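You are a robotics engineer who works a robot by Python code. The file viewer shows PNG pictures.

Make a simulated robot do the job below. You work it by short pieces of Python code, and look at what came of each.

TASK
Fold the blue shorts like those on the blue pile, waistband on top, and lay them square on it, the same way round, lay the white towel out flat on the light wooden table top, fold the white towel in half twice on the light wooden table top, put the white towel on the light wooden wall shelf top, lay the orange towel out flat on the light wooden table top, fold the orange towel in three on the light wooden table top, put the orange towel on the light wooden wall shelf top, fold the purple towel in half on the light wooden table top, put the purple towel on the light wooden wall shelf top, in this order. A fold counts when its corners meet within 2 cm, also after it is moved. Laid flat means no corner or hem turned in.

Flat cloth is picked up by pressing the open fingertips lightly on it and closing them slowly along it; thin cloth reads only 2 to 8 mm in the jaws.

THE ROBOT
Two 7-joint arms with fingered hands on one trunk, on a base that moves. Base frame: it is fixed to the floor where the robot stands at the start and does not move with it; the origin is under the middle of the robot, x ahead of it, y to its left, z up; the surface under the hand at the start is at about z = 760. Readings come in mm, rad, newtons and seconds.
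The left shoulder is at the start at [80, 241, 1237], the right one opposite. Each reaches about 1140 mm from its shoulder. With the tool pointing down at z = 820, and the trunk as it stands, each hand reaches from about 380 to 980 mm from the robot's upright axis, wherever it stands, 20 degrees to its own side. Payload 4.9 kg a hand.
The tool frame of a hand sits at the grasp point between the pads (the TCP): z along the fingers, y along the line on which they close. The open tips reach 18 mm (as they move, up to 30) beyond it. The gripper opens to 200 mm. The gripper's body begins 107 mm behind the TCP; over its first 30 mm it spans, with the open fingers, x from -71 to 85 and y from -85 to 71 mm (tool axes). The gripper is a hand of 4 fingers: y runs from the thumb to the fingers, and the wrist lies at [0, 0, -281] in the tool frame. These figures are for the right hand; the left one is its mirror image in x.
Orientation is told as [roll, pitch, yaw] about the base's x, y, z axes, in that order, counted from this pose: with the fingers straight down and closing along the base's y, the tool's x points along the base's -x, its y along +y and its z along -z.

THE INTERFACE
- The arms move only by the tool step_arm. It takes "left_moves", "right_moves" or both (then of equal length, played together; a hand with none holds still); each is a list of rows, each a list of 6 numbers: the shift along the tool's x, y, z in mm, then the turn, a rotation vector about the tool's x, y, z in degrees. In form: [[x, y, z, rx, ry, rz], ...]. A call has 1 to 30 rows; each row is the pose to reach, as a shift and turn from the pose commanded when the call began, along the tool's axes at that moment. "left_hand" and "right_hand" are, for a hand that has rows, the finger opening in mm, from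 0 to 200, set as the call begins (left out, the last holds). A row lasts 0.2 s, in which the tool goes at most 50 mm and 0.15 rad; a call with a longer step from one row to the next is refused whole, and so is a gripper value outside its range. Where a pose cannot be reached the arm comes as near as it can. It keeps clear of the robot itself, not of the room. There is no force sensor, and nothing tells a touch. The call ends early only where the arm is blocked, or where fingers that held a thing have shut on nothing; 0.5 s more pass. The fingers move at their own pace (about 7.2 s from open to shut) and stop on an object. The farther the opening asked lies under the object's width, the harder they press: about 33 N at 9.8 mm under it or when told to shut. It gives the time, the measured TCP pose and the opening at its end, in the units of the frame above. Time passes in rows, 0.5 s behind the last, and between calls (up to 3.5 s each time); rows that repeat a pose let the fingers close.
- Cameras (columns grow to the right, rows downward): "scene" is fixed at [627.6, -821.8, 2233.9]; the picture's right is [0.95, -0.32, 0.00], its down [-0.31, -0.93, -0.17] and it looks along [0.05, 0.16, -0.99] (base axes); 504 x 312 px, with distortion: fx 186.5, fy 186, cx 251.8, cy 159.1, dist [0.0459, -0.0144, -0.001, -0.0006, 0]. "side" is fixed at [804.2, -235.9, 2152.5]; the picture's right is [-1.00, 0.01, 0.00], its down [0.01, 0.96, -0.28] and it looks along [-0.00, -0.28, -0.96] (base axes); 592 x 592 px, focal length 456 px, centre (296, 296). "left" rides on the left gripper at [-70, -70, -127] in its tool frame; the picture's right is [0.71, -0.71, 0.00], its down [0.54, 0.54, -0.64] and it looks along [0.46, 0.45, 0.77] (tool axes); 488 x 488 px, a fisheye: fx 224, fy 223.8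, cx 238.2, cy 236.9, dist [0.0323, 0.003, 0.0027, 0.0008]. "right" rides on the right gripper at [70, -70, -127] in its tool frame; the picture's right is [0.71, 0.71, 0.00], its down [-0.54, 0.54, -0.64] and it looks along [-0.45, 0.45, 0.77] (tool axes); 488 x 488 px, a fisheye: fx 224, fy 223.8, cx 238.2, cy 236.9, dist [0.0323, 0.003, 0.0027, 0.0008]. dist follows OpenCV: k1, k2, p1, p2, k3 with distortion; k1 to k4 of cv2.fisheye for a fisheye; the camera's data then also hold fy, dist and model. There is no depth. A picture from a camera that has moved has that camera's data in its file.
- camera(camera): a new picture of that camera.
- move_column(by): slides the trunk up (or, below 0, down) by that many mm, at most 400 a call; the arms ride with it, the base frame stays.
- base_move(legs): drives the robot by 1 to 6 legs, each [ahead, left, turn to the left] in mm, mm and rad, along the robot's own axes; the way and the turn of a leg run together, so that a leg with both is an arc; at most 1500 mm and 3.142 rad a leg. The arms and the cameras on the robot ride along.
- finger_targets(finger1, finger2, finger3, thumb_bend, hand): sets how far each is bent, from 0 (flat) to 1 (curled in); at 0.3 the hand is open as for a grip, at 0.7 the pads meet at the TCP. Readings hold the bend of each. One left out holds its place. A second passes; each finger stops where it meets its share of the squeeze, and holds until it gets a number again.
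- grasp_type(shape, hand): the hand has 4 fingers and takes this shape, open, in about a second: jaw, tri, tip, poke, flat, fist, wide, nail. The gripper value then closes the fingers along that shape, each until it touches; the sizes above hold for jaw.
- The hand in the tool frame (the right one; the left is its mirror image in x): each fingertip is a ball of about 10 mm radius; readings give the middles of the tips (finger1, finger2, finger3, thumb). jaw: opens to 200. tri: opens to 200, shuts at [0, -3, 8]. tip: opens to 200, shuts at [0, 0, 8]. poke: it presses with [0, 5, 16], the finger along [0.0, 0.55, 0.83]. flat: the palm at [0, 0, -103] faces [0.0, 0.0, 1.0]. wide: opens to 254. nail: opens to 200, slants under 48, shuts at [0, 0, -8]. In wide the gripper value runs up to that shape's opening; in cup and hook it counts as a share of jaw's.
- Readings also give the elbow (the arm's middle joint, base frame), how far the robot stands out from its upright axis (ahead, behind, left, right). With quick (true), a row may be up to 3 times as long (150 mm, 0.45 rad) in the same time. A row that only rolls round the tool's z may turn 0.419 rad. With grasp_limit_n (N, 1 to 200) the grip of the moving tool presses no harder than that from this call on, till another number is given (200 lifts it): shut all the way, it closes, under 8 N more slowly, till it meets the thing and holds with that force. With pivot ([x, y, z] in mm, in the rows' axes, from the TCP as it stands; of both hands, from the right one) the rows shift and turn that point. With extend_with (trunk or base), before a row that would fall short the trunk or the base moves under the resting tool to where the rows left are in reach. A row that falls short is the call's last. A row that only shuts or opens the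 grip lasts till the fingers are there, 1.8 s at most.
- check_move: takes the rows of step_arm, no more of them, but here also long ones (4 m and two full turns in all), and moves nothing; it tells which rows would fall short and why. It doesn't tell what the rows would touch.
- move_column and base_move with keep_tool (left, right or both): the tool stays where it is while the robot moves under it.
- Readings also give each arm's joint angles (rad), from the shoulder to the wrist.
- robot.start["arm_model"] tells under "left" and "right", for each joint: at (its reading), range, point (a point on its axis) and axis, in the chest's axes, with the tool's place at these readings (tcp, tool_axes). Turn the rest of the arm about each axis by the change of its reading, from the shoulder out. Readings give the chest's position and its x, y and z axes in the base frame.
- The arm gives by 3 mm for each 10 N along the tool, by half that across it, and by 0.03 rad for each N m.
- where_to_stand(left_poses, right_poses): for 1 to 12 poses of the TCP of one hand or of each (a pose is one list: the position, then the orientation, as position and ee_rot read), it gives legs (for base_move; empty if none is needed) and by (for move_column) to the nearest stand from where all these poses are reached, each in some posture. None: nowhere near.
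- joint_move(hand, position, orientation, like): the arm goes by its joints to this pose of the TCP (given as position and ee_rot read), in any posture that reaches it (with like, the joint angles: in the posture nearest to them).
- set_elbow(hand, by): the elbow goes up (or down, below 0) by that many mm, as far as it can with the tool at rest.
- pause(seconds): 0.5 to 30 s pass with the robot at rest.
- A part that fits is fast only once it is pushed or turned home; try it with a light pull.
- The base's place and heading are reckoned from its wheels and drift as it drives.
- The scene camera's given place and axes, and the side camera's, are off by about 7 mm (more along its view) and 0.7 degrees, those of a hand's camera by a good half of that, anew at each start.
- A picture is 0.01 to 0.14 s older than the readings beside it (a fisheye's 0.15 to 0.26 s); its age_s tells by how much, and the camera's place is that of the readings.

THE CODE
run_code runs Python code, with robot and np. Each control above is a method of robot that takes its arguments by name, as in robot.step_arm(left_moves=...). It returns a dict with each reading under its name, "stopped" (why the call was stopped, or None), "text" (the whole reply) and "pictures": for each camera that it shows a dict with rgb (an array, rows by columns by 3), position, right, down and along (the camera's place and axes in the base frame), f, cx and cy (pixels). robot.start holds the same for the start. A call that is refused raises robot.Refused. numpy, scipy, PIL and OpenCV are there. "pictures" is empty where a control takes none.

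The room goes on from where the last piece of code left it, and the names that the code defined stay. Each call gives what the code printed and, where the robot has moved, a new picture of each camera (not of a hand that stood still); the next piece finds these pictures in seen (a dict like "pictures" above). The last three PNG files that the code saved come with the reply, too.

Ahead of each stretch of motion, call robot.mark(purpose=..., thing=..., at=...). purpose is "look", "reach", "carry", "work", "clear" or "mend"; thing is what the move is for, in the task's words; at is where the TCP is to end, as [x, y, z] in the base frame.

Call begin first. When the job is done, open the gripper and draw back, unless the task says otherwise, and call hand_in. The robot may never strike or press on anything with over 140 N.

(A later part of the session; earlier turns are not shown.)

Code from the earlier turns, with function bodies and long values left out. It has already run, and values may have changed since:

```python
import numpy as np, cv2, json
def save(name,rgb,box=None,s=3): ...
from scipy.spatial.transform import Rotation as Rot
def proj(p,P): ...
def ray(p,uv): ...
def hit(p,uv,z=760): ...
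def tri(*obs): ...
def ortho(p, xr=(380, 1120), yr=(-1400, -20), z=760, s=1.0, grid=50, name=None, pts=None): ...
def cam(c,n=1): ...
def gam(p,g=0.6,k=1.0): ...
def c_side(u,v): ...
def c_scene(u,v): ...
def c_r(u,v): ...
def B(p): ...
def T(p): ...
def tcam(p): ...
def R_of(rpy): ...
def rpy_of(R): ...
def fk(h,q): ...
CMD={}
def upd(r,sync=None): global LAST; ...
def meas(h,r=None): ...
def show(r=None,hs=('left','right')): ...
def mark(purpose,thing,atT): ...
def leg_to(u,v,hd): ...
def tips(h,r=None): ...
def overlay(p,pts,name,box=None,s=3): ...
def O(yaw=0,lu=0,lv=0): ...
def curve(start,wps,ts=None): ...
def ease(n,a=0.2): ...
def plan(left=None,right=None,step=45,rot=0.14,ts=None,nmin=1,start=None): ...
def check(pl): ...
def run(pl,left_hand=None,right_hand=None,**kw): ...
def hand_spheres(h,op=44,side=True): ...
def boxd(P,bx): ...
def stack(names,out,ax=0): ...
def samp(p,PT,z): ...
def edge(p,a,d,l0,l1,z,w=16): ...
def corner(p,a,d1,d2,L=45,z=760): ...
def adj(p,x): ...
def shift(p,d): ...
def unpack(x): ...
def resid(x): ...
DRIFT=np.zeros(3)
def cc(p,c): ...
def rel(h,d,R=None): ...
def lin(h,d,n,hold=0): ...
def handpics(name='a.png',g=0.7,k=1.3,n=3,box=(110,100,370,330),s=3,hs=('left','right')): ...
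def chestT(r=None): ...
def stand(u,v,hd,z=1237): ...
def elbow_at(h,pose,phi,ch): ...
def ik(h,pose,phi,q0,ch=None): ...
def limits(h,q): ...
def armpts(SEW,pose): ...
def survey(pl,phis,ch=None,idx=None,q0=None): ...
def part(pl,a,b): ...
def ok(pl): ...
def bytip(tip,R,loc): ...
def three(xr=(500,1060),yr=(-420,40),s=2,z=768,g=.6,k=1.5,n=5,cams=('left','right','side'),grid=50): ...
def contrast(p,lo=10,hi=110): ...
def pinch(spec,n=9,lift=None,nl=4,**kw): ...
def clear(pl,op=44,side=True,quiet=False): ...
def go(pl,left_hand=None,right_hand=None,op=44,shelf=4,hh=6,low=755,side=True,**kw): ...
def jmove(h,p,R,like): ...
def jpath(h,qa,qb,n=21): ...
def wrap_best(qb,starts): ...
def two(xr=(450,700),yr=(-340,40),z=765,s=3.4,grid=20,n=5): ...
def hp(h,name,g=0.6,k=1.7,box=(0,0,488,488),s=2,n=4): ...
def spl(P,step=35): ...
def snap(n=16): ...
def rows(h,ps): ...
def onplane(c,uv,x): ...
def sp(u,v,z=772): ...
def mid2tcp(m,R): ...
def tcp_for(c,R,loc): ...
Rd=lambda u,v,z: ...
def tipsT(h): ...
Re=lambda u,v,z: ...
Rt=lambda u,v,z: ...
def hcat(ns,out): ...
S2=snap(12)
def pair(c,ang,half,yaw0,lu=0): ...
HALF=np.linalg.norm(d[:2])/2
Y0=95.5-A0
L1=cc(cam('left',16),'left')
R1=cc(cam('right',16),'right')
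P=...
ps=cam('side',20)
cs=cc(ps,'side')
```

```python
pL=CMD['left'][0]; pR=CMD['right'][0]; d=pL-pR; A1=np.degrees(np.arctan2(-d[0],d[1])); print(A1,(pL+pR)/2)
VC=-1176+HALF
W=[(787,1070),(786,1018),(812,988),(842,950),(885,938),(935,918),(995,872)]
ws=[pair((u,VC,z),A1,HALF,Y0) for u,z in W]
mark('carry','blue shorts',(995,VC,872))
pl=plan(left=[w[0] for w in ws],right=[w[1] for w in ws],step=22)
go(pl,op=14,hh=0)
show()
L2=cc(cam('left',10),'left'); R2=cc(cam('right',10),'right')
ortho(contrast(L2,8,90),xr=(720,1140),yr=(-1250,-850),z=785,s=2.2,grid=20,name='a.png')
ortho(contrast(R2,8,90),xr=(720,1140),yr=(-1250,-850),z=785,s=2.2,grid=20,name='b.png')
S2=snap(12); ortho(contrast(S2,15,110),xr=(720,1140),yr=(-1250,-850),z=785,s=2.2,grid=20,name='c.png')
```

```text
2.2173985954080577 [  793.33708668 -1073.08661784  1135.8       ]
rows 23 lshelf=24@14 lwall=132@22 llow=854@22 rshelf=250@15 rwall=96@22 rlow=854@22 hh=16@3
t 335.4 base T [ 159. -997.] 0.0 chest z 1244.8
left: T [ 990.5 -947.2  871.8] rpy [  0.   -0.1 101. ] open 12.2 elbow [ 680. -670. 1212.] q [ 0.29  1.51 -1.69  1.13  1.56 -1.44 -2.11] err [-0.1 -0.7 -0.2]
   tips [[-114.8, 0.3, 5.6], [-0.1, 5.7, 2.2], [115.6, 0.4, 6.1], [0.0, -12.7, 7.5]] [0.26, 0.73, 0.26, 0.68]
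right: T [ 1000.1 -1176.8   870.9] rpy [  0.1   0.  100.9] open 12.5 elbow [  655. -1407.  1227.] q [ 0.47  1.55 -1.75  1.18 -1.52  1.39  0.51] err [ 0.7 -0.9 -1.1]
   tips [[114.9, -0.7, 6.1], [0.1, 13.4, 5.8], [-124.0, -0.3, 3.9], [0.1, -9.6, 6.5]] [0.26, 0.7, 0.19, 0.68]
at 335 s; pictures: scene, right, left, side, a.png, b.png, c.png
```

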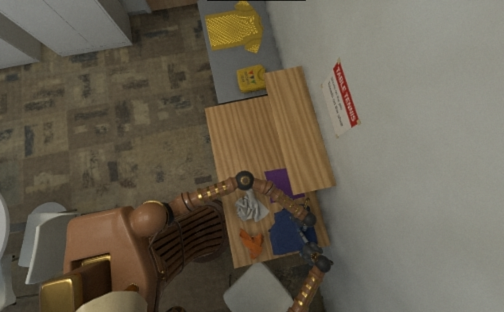

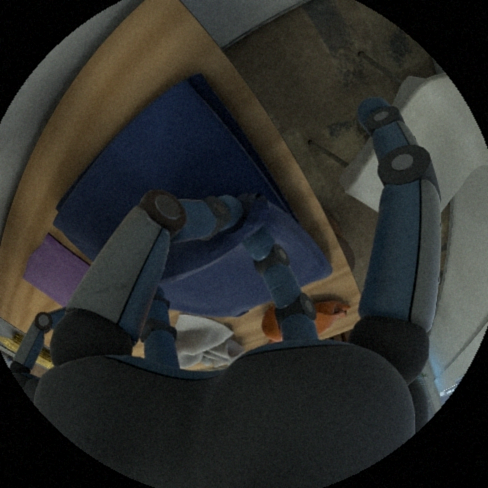

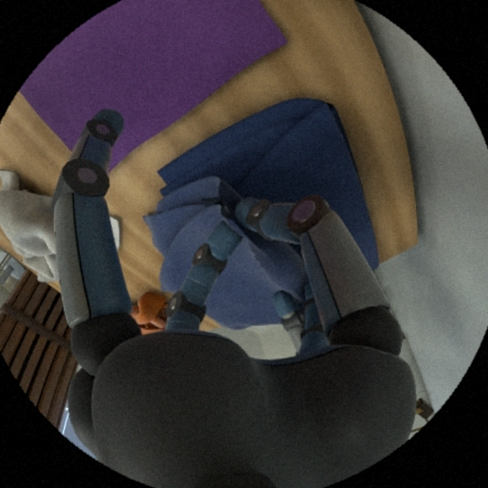

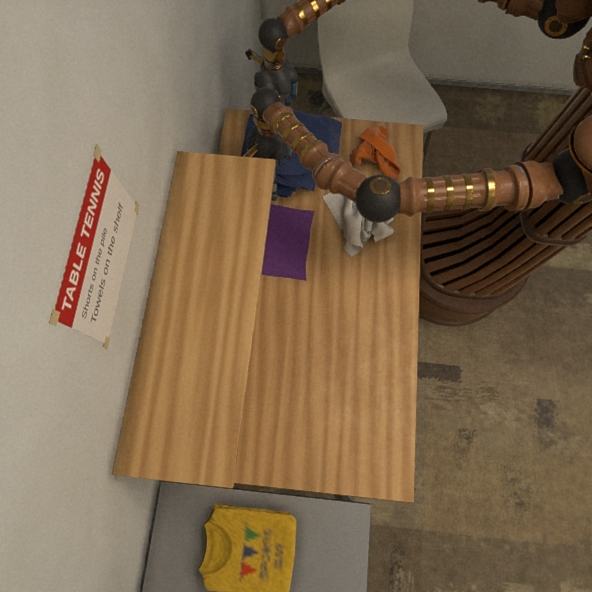

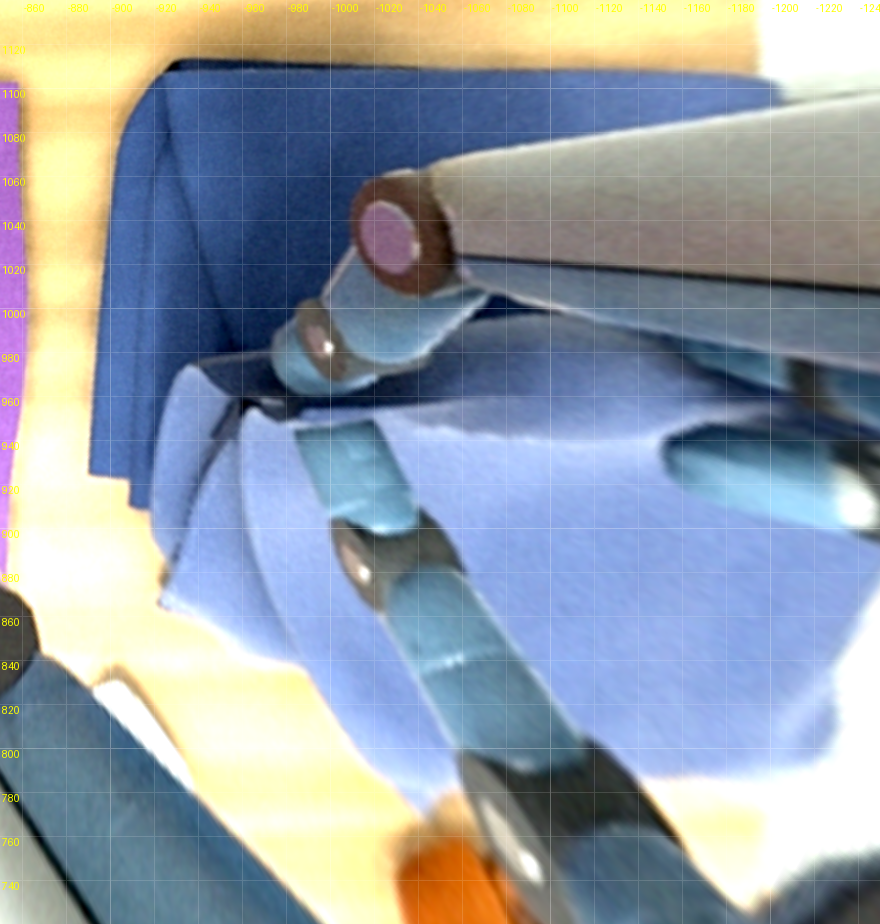

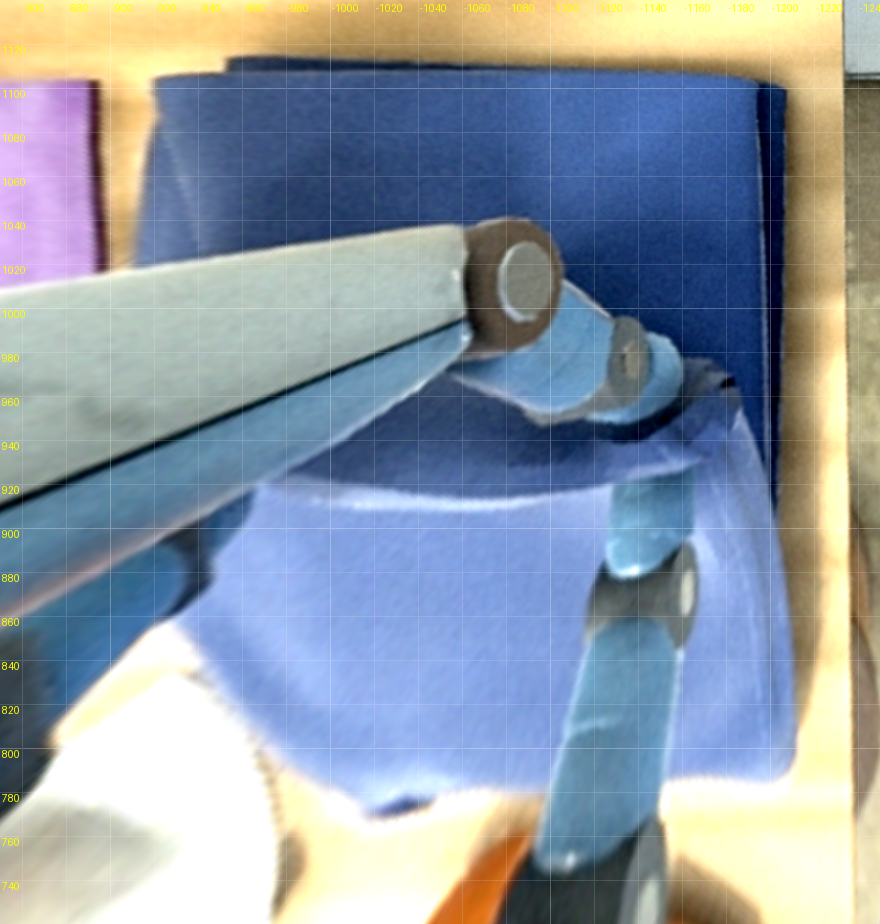

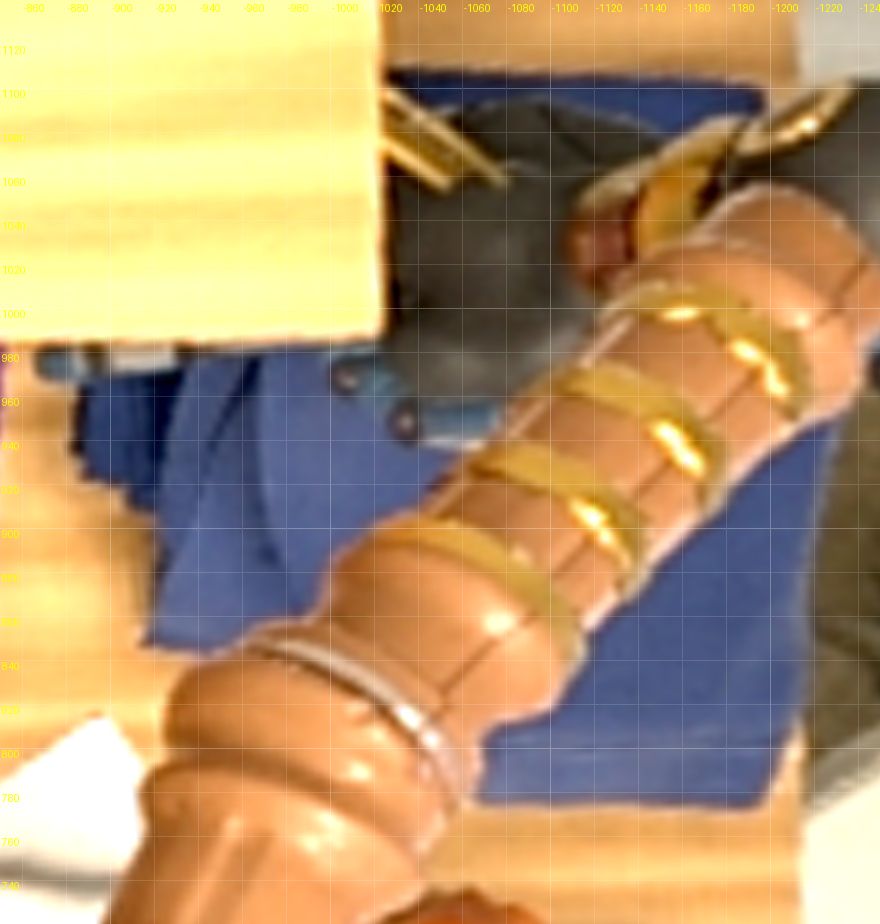

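```python
import linecache
show(hs=('left','right'))
print(A1,HALF,Y0,VC)
```

```text
t 335.4 base T [ 159. -997.] 0.0 chest z 1244.8
left: T [ 990.5 -947.2  871.8] rpy [  0.   -0.1 101. ] open 12.2 elbow [ 680. -670. 1212.] q [ 0.29  1.51 -1.69  1.13  1.56 -1.44 -2.11] err [-0.1 -0.7 -0.2]
   tips [[-114.8, 0.3, 5.6], [-0.1, 5.7, 2.2], [115.6, 0.4, 6.1], [0.0, -12.7, 7.5]] [0.26, 0.73, 0.26, 0.68]
right: T [ 1000.1 -1176.8   870.9] rpy [  0.1   0.  100.9] open 12.5 elbow [  655. -1407.  1227.] q [ 0.47  1.55 -1.75  1.18 -1.52  1.39  0.51] err [ 0.7 -0.9 -1.1]
   tips [[114.9, -0.7, 6.1], [0.1, 13.4, 5.8], [-124.0, -0.3, 3.9], [0.1, -9.6, 6.5]] [0.26, 0.7, 0.19, 0.68]
2.2173985954080577 114.79861715195005 98.87085687147098 -1061.20138284805
at 335 s; pictures: none, as the robot has not moved
```

```python
o=three(xr=(700,1200),yr=(-1300,-830),s=2,z=785,grid=50)
```

```text
at 335 s; pictures: a.png, b.png, c.png
```

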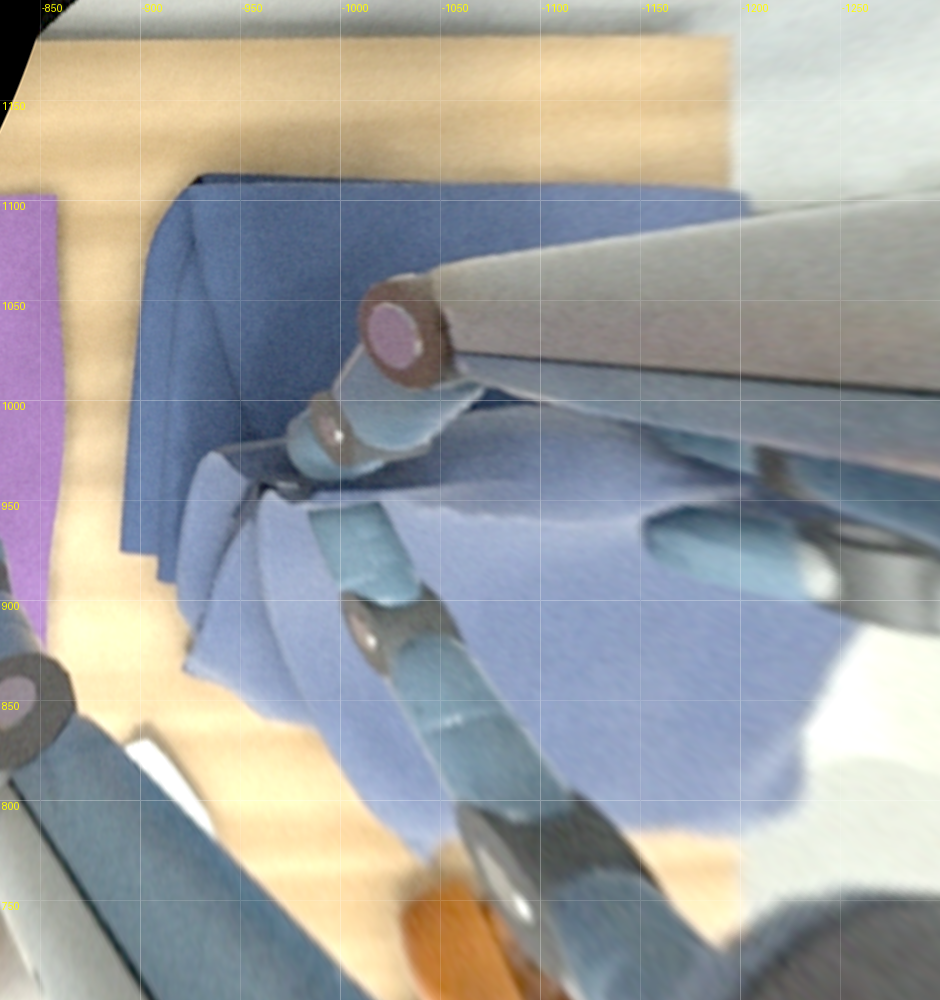

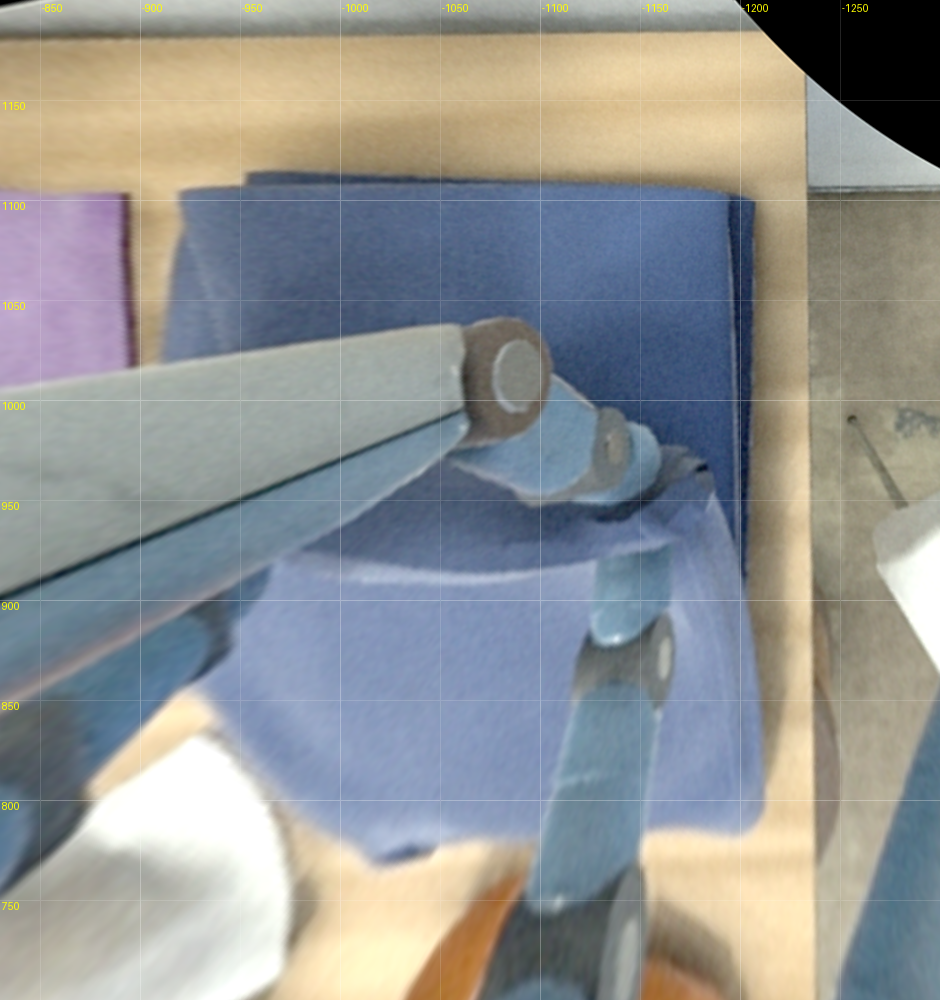

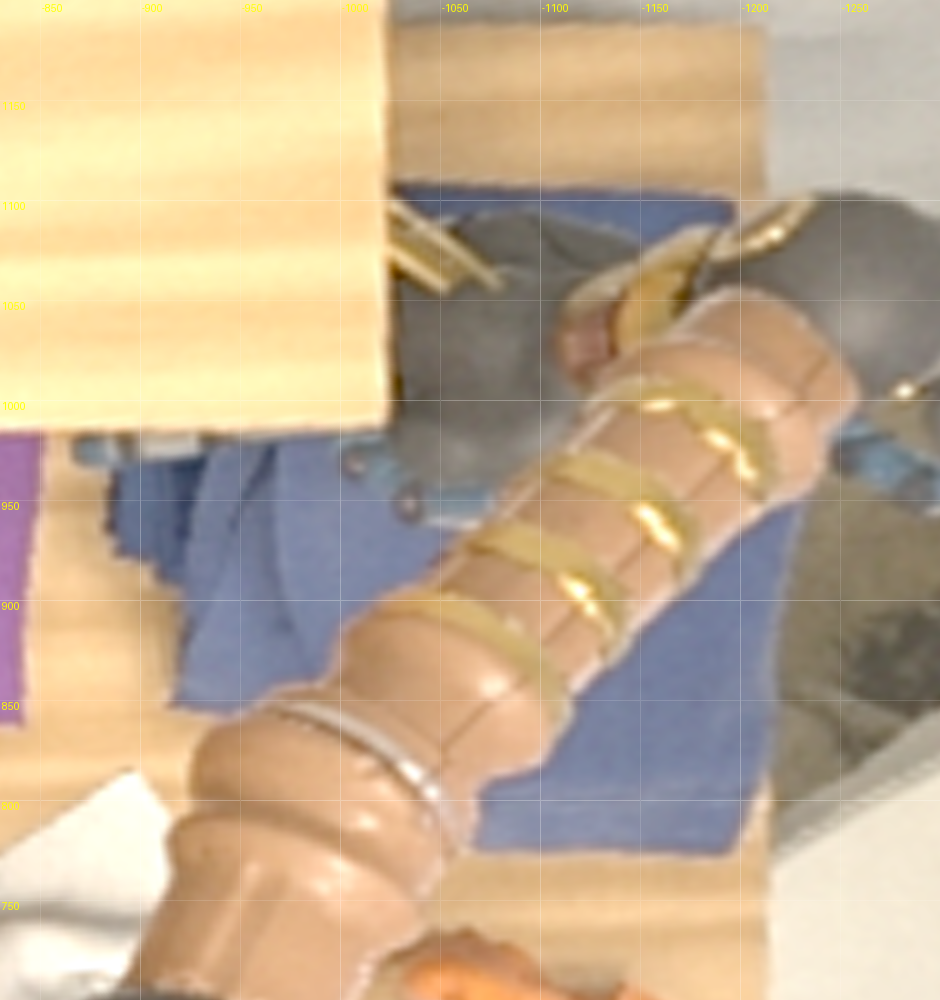

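```python
VC2=VC+3
mark('carry','blue shorts',(1045,VC2,842))
w=[pair((1022,VC+1.5,856),A1,HALF,Y0),pair((1048,VC2,840),A1,HALF,Y0)]
pl=plan(left=[x[0] for x in w],right=[x[1] for x in w],step=14)
print(len(pl['left']),clear(pl,14,True))
go(pl,op=14,hh=0)
show(hs=('left','right'))
o=three(xr=(700,1200),yr=(-1300,-830),s=2,z=785,grid=50)
```

```text
rows 6 lshelf=75@0 lwall=79@5 llow=822@5 rshelf=278@0 rwall=43@5 rlow=822@5 hh=16@0
6 {('l', 'shelf'): (75, 0), ('l', 'wall'): (79, 5), ('l', 'low'): (822, 5), ('r', 'shelf'): (278, 0), ('r', 'wall'): (43, 5), ('r', 'low'): (822, 5), 'hh': (16, 0)}
rows 6 lshelf=75@0 lwall=79@5 llow=822@5 rshelf=278@0 rwall=43@5 rlow=822@5 hh=16@0
t 337.1 base T [ 159. -997.] 0.0 chest z 1244.8
left: T [1043.5 -944.1  839.8] rpy [  0.1  -0.1 101. ] open 12.2 elbow [ 685. -733. 1188.] q [ 0.15  1.45 -1.66  0.78  1.55 -1.42 -2.31] err [-0.  -0.6 -0.2]
   tips [[-114.8, 0.3, 5.6], [-0.1, 5.7, 2.2], [115.6, 0.4, 6.1], [0.0, -12.7, 7.5]] [0.26, 0.73, 0.26, 0.68]
right: T [ 1053.5 -1173.9   839.2] rpy [  0.    0.  100.9] open 12.5 elbow [  675. -1341.  1201.] q [ 0.32  1.49 -1.75  0.85 -1.52  1.38  0.34] err [ 1.1 -1.  -0.8]
   tips [[114.9, -0.7, 6.1], [0.1, 13.4, 5.8], [-124.0, -0.3, 3.9], [0.1, -9.6, 6.5]] [0.26, 0.7, 0.19, 0.68]
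at 337 s; pictures: scene, right, left, side, a.png, b.png, c.png
```

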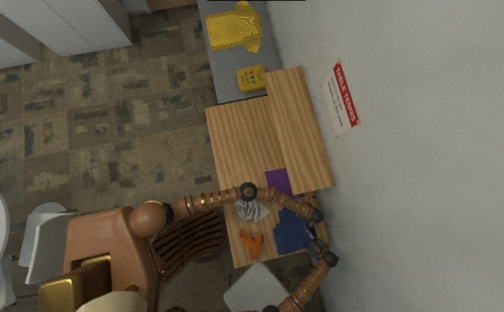

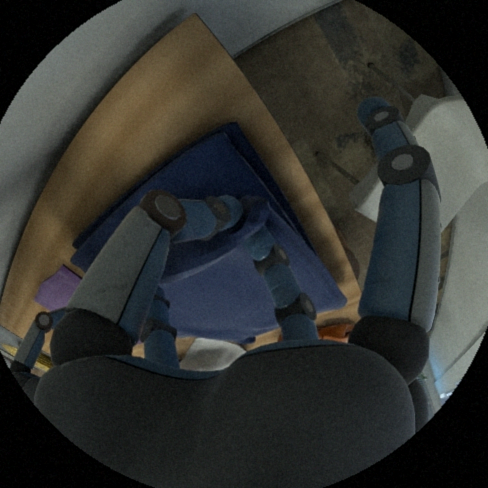

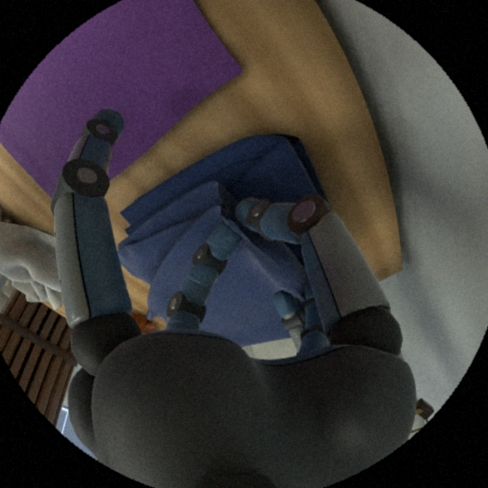

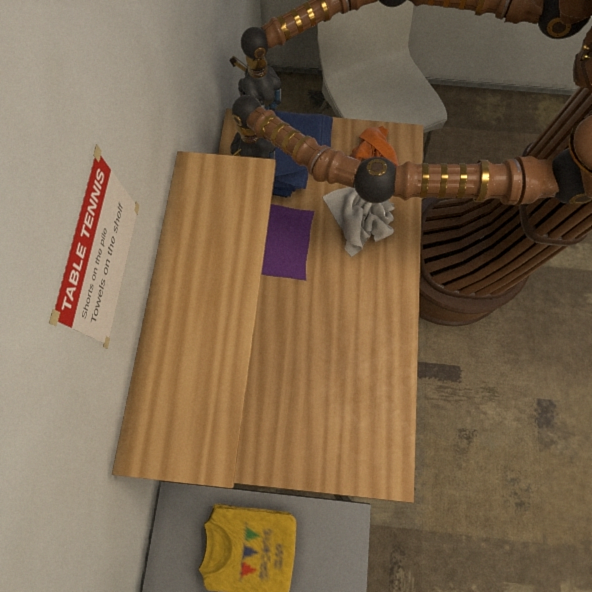

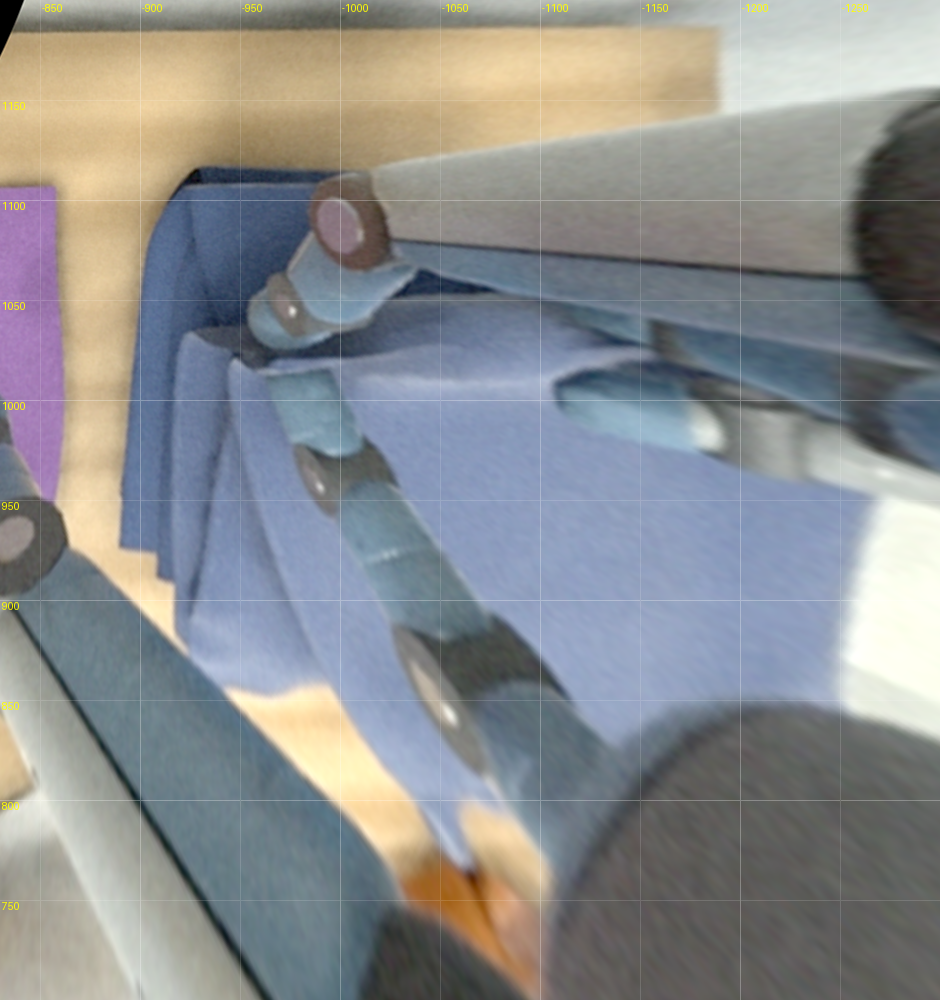

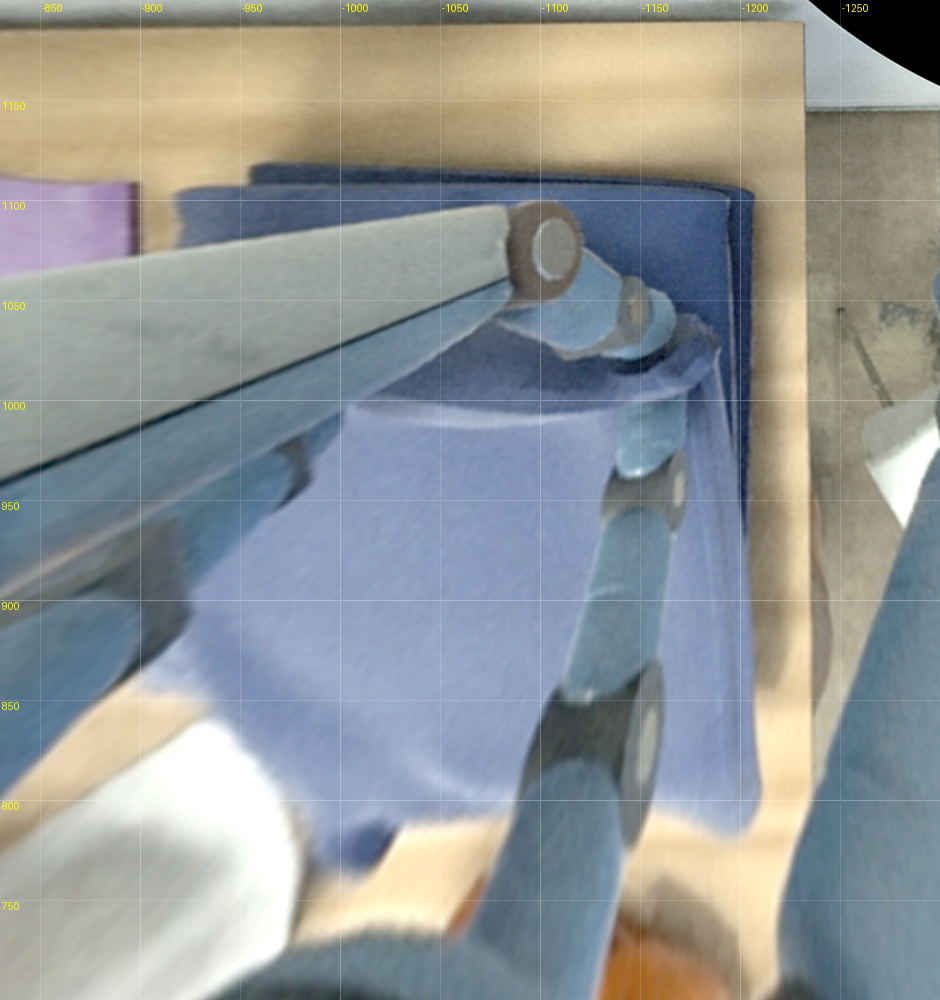

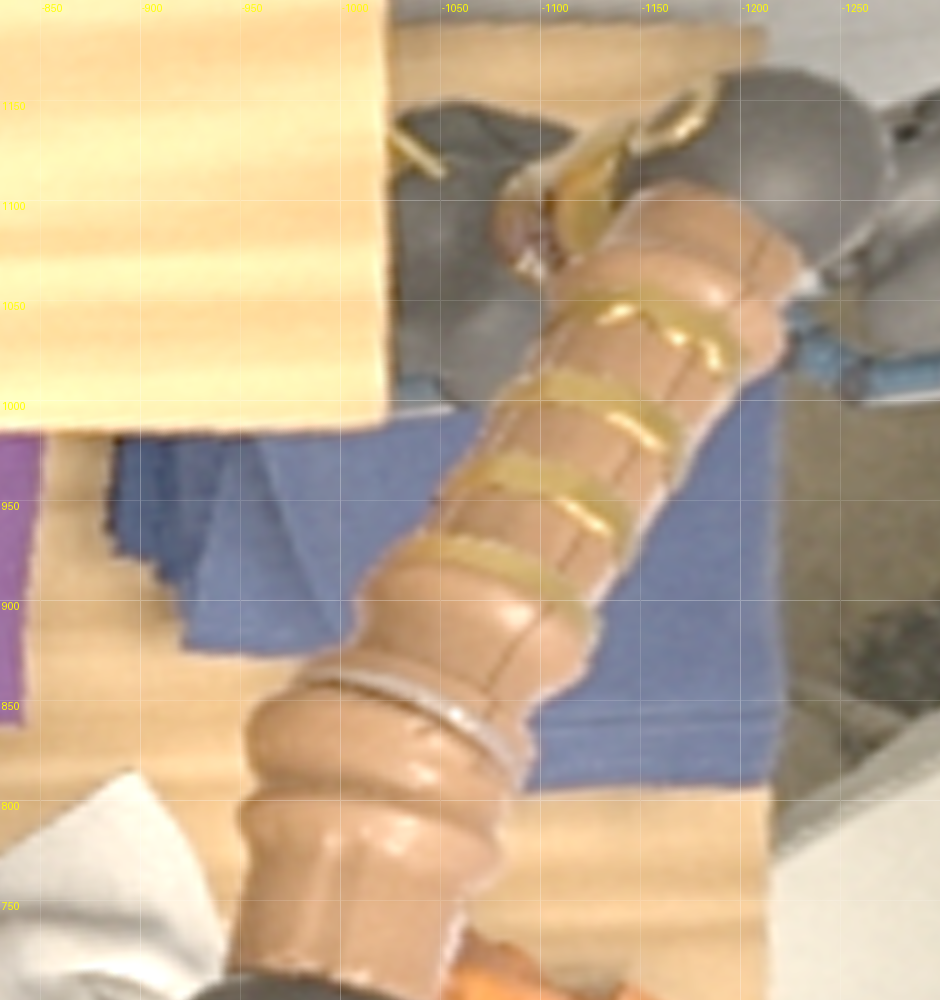

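```python
def leanx(R,deg): return R@Rot.from_euler('x',deg,degrees=True).as_matrix()
w=pair((1079,VC2+1,828),A1,HALF,Y0)
for d in (8,-8):
    print(d, leanx(w[0][1],d)[:,2])
d=8 if leanx(w[0][1],8)[0,2]>0 else -8
mark('carry','blue shorts',(1079,VC2+1,828))
pl=plan(left=[(w[0][0],leanx(w[0][1],d))],right=[(w[1][0],leanx(w[1][1],d))],step=11)
go(pl,op=14,hh=0)
show(hs=('left','right'))
o=three(xr=(700,1200),yr=(-1300,-830),s=2,z=790,grid=50)
```

```text
8 [ 0.13657503  0.02676588 -0.99026807]
-8 [-0.13657503 -0.02676588 -0.99026807]
rows 4 lshelf=77@0 lwall=67@3 llow=808@3 rshelf=295@0 rwall=31@3 rlow=808@3 hh=15@3
t 338.4 base T [ 159. -997.] 0.0 chest z 1244.8
left: T [1074.6 -942.7  827.9] rpy [ -8.1  -0.2 101. ] open 12.2 elbow [ 685. -732. 1187.] q [ 0.15  1.46 -1.72  0.81  1.47 -1.29 -2.26] err [ 0.  -0.2 -0.1]
   tips [[-114.8, 0.3, 5.6], [-0.1, 5.7, 2.2], [115.6, 0.4, 6.1], [0.0, -12.7, 7.5]] [0.26, 0.73, 0.26, 0.68]
right: T [ 1084.6 -1173.    826.9] rpy [ -7.9  -0.2 101.1] open 12.5 elbow [  671. -1352.  1193.] q [ 0.35  1.47 -1.76  0.88 -1.58  1.23  0.36] err [ 1.2 -1.1 -1.1]
   tips [[114.9, -0.7, 6.1], [0.4, 13.1, 5.2], [-124.0, -0.3, 3.9], [0.1, -9.6, 6.5]] [0.26, 0.7, 0.19, 0.68]
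at 339 s; pictures: scene, right, left, side, a.png, b.png, c.png
```

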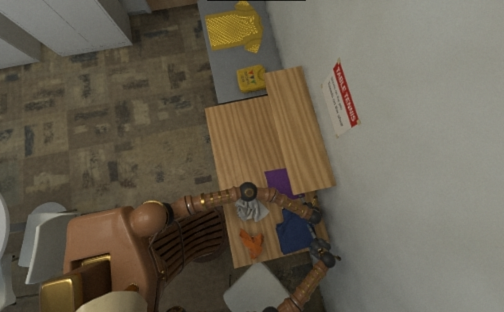

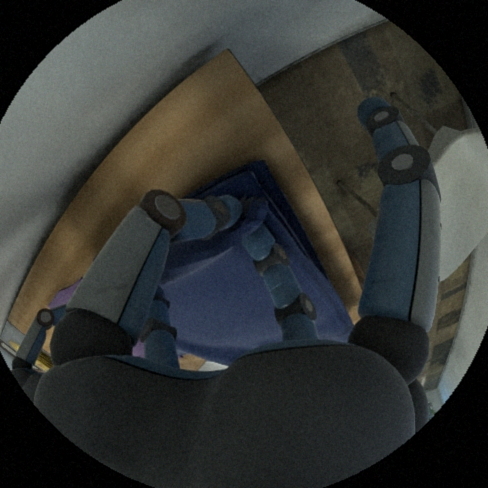

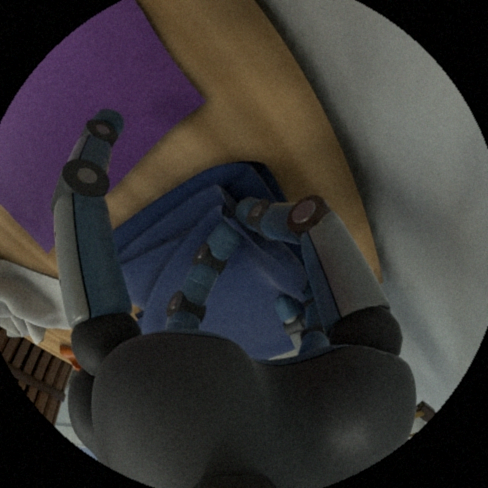

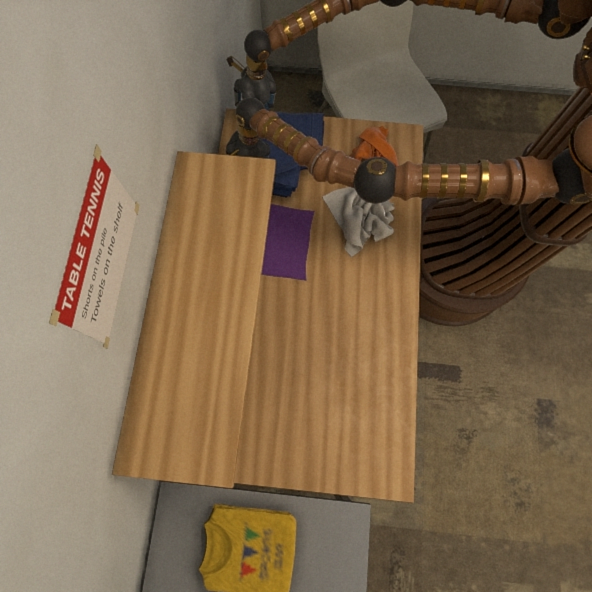

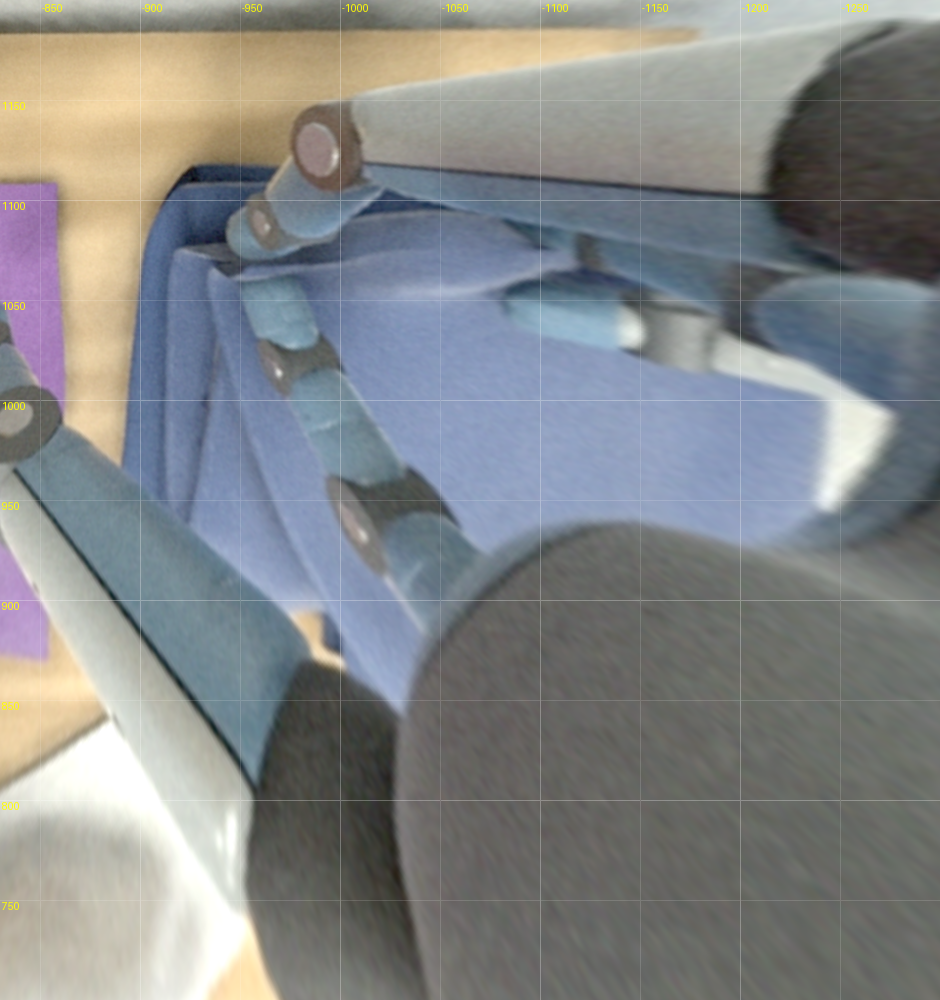

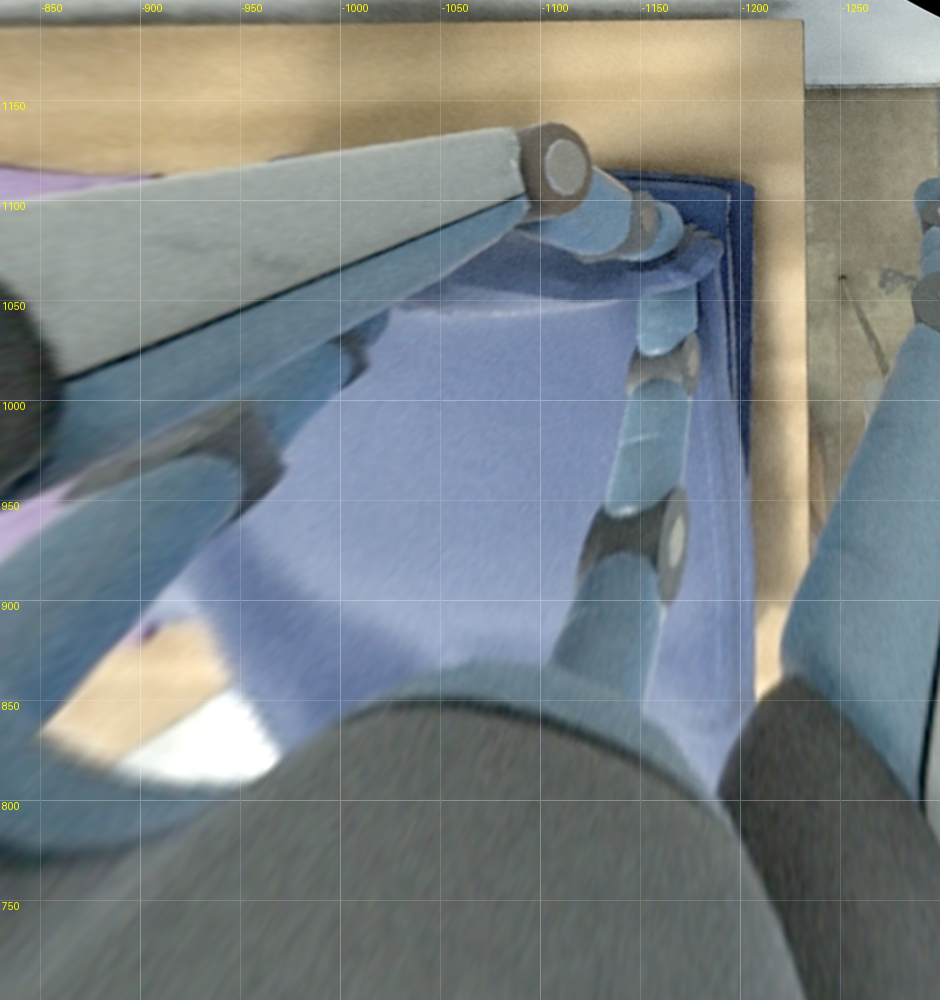

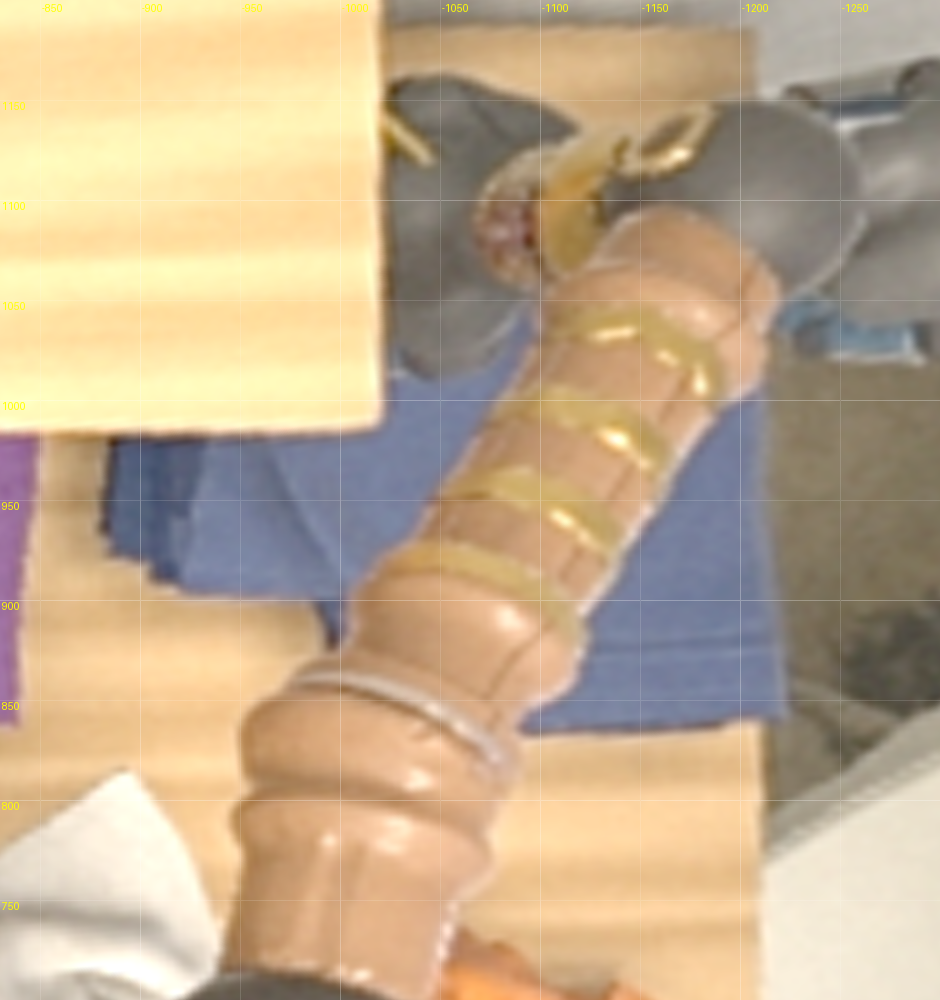

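```python
mark('clear','blue shorts',(1040,VC2,935))
pl={}
for h in ('left','right'):
    p,R=CMD[h]
    f=np.array([np.cos(np.radians(11)),np.sin(np.radians(11)),0])
    pts=[p+f*2.6*(i+1)+np.array([0,0,-0.8*(i+1)]) for i in range(5)]
    q=pts[-1]
    pts+=[q+[0,0,6],q+[0,0,18],q+[-3,0,40],q+[-14,0,68],q+[-34,0,92],q+[-55,0,106],q+[-66,0,110]]
    pl[h]=[(np.array(x,float),R) for x in pts]
print(clear(pl,40,True))
go(pl,left_hand=40,right_hand=40,op=40,hh=0)
show(hs=('left','right'))
o=three(xr=(760,1200),yr=(-1280,-830),s=2.2,z=795,grid=50)
```

```text
rows 12 lshelf=19@11 lwall=54@4 llow=802@4 rshelf=237@11 rwall=18@4 rlow=802@4 hh=15@0
{('l', 'shelf'): (19, 11), ('l', 'wall'): (54, 4), ('l', 'low'): (802, 4), ('r', 'shelf'): (237, 11), ('r', 'wall'): (18, 4), ('r', 'low'): (802, 4), 'hh': (15, 0)}
rows 12 lshelf=19@11 lwall=54@4 llow=802@4 rshelf=237@11 rwall=18@4 rlow=802@4 hh=15@0
t 342.0 base T [ 159. -997.] 0.0 chest z 1245.3
left: T [1021.2 -939.9  933.7] rpy [ -8.2  -0.2 101. ] open 39.0 elbow [ 679. -659. 1254.] q [ 0.31  1.6  -1.69  1.19  1.51 -1.4  -2.06] err [-0.1  0.1 -0.3]
   tips [[-145.5, 0.6, -13.6], [0.0, 29.9, 8.1], [141.7, 0.1, -10.5], [0.1, -29.7, 8.0]] [0.0, 0.62, 0.0, 0.62]
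right: T [ 1031.  -1170.9   933.7] rpy [ -8.2   0.  101.1] open 41.6 elbow [  650. -1420.  1263.] q [ 0.5   1.62 -1.72  1.24 -1.55  1.32  0.55] err [ 0.8 -1.5 -0.3]
   tips [[145.4, 0.3, -13.3], [0.2, 29.3, 8.5], [-146.1, -0.1, -13.3], [-0.6, -30.4, 7.8]] [0.0, 0.62, 0.0, 0.62]
at 342 s; pictures: scene, right, left, side, a.png, b.png, c.png
```

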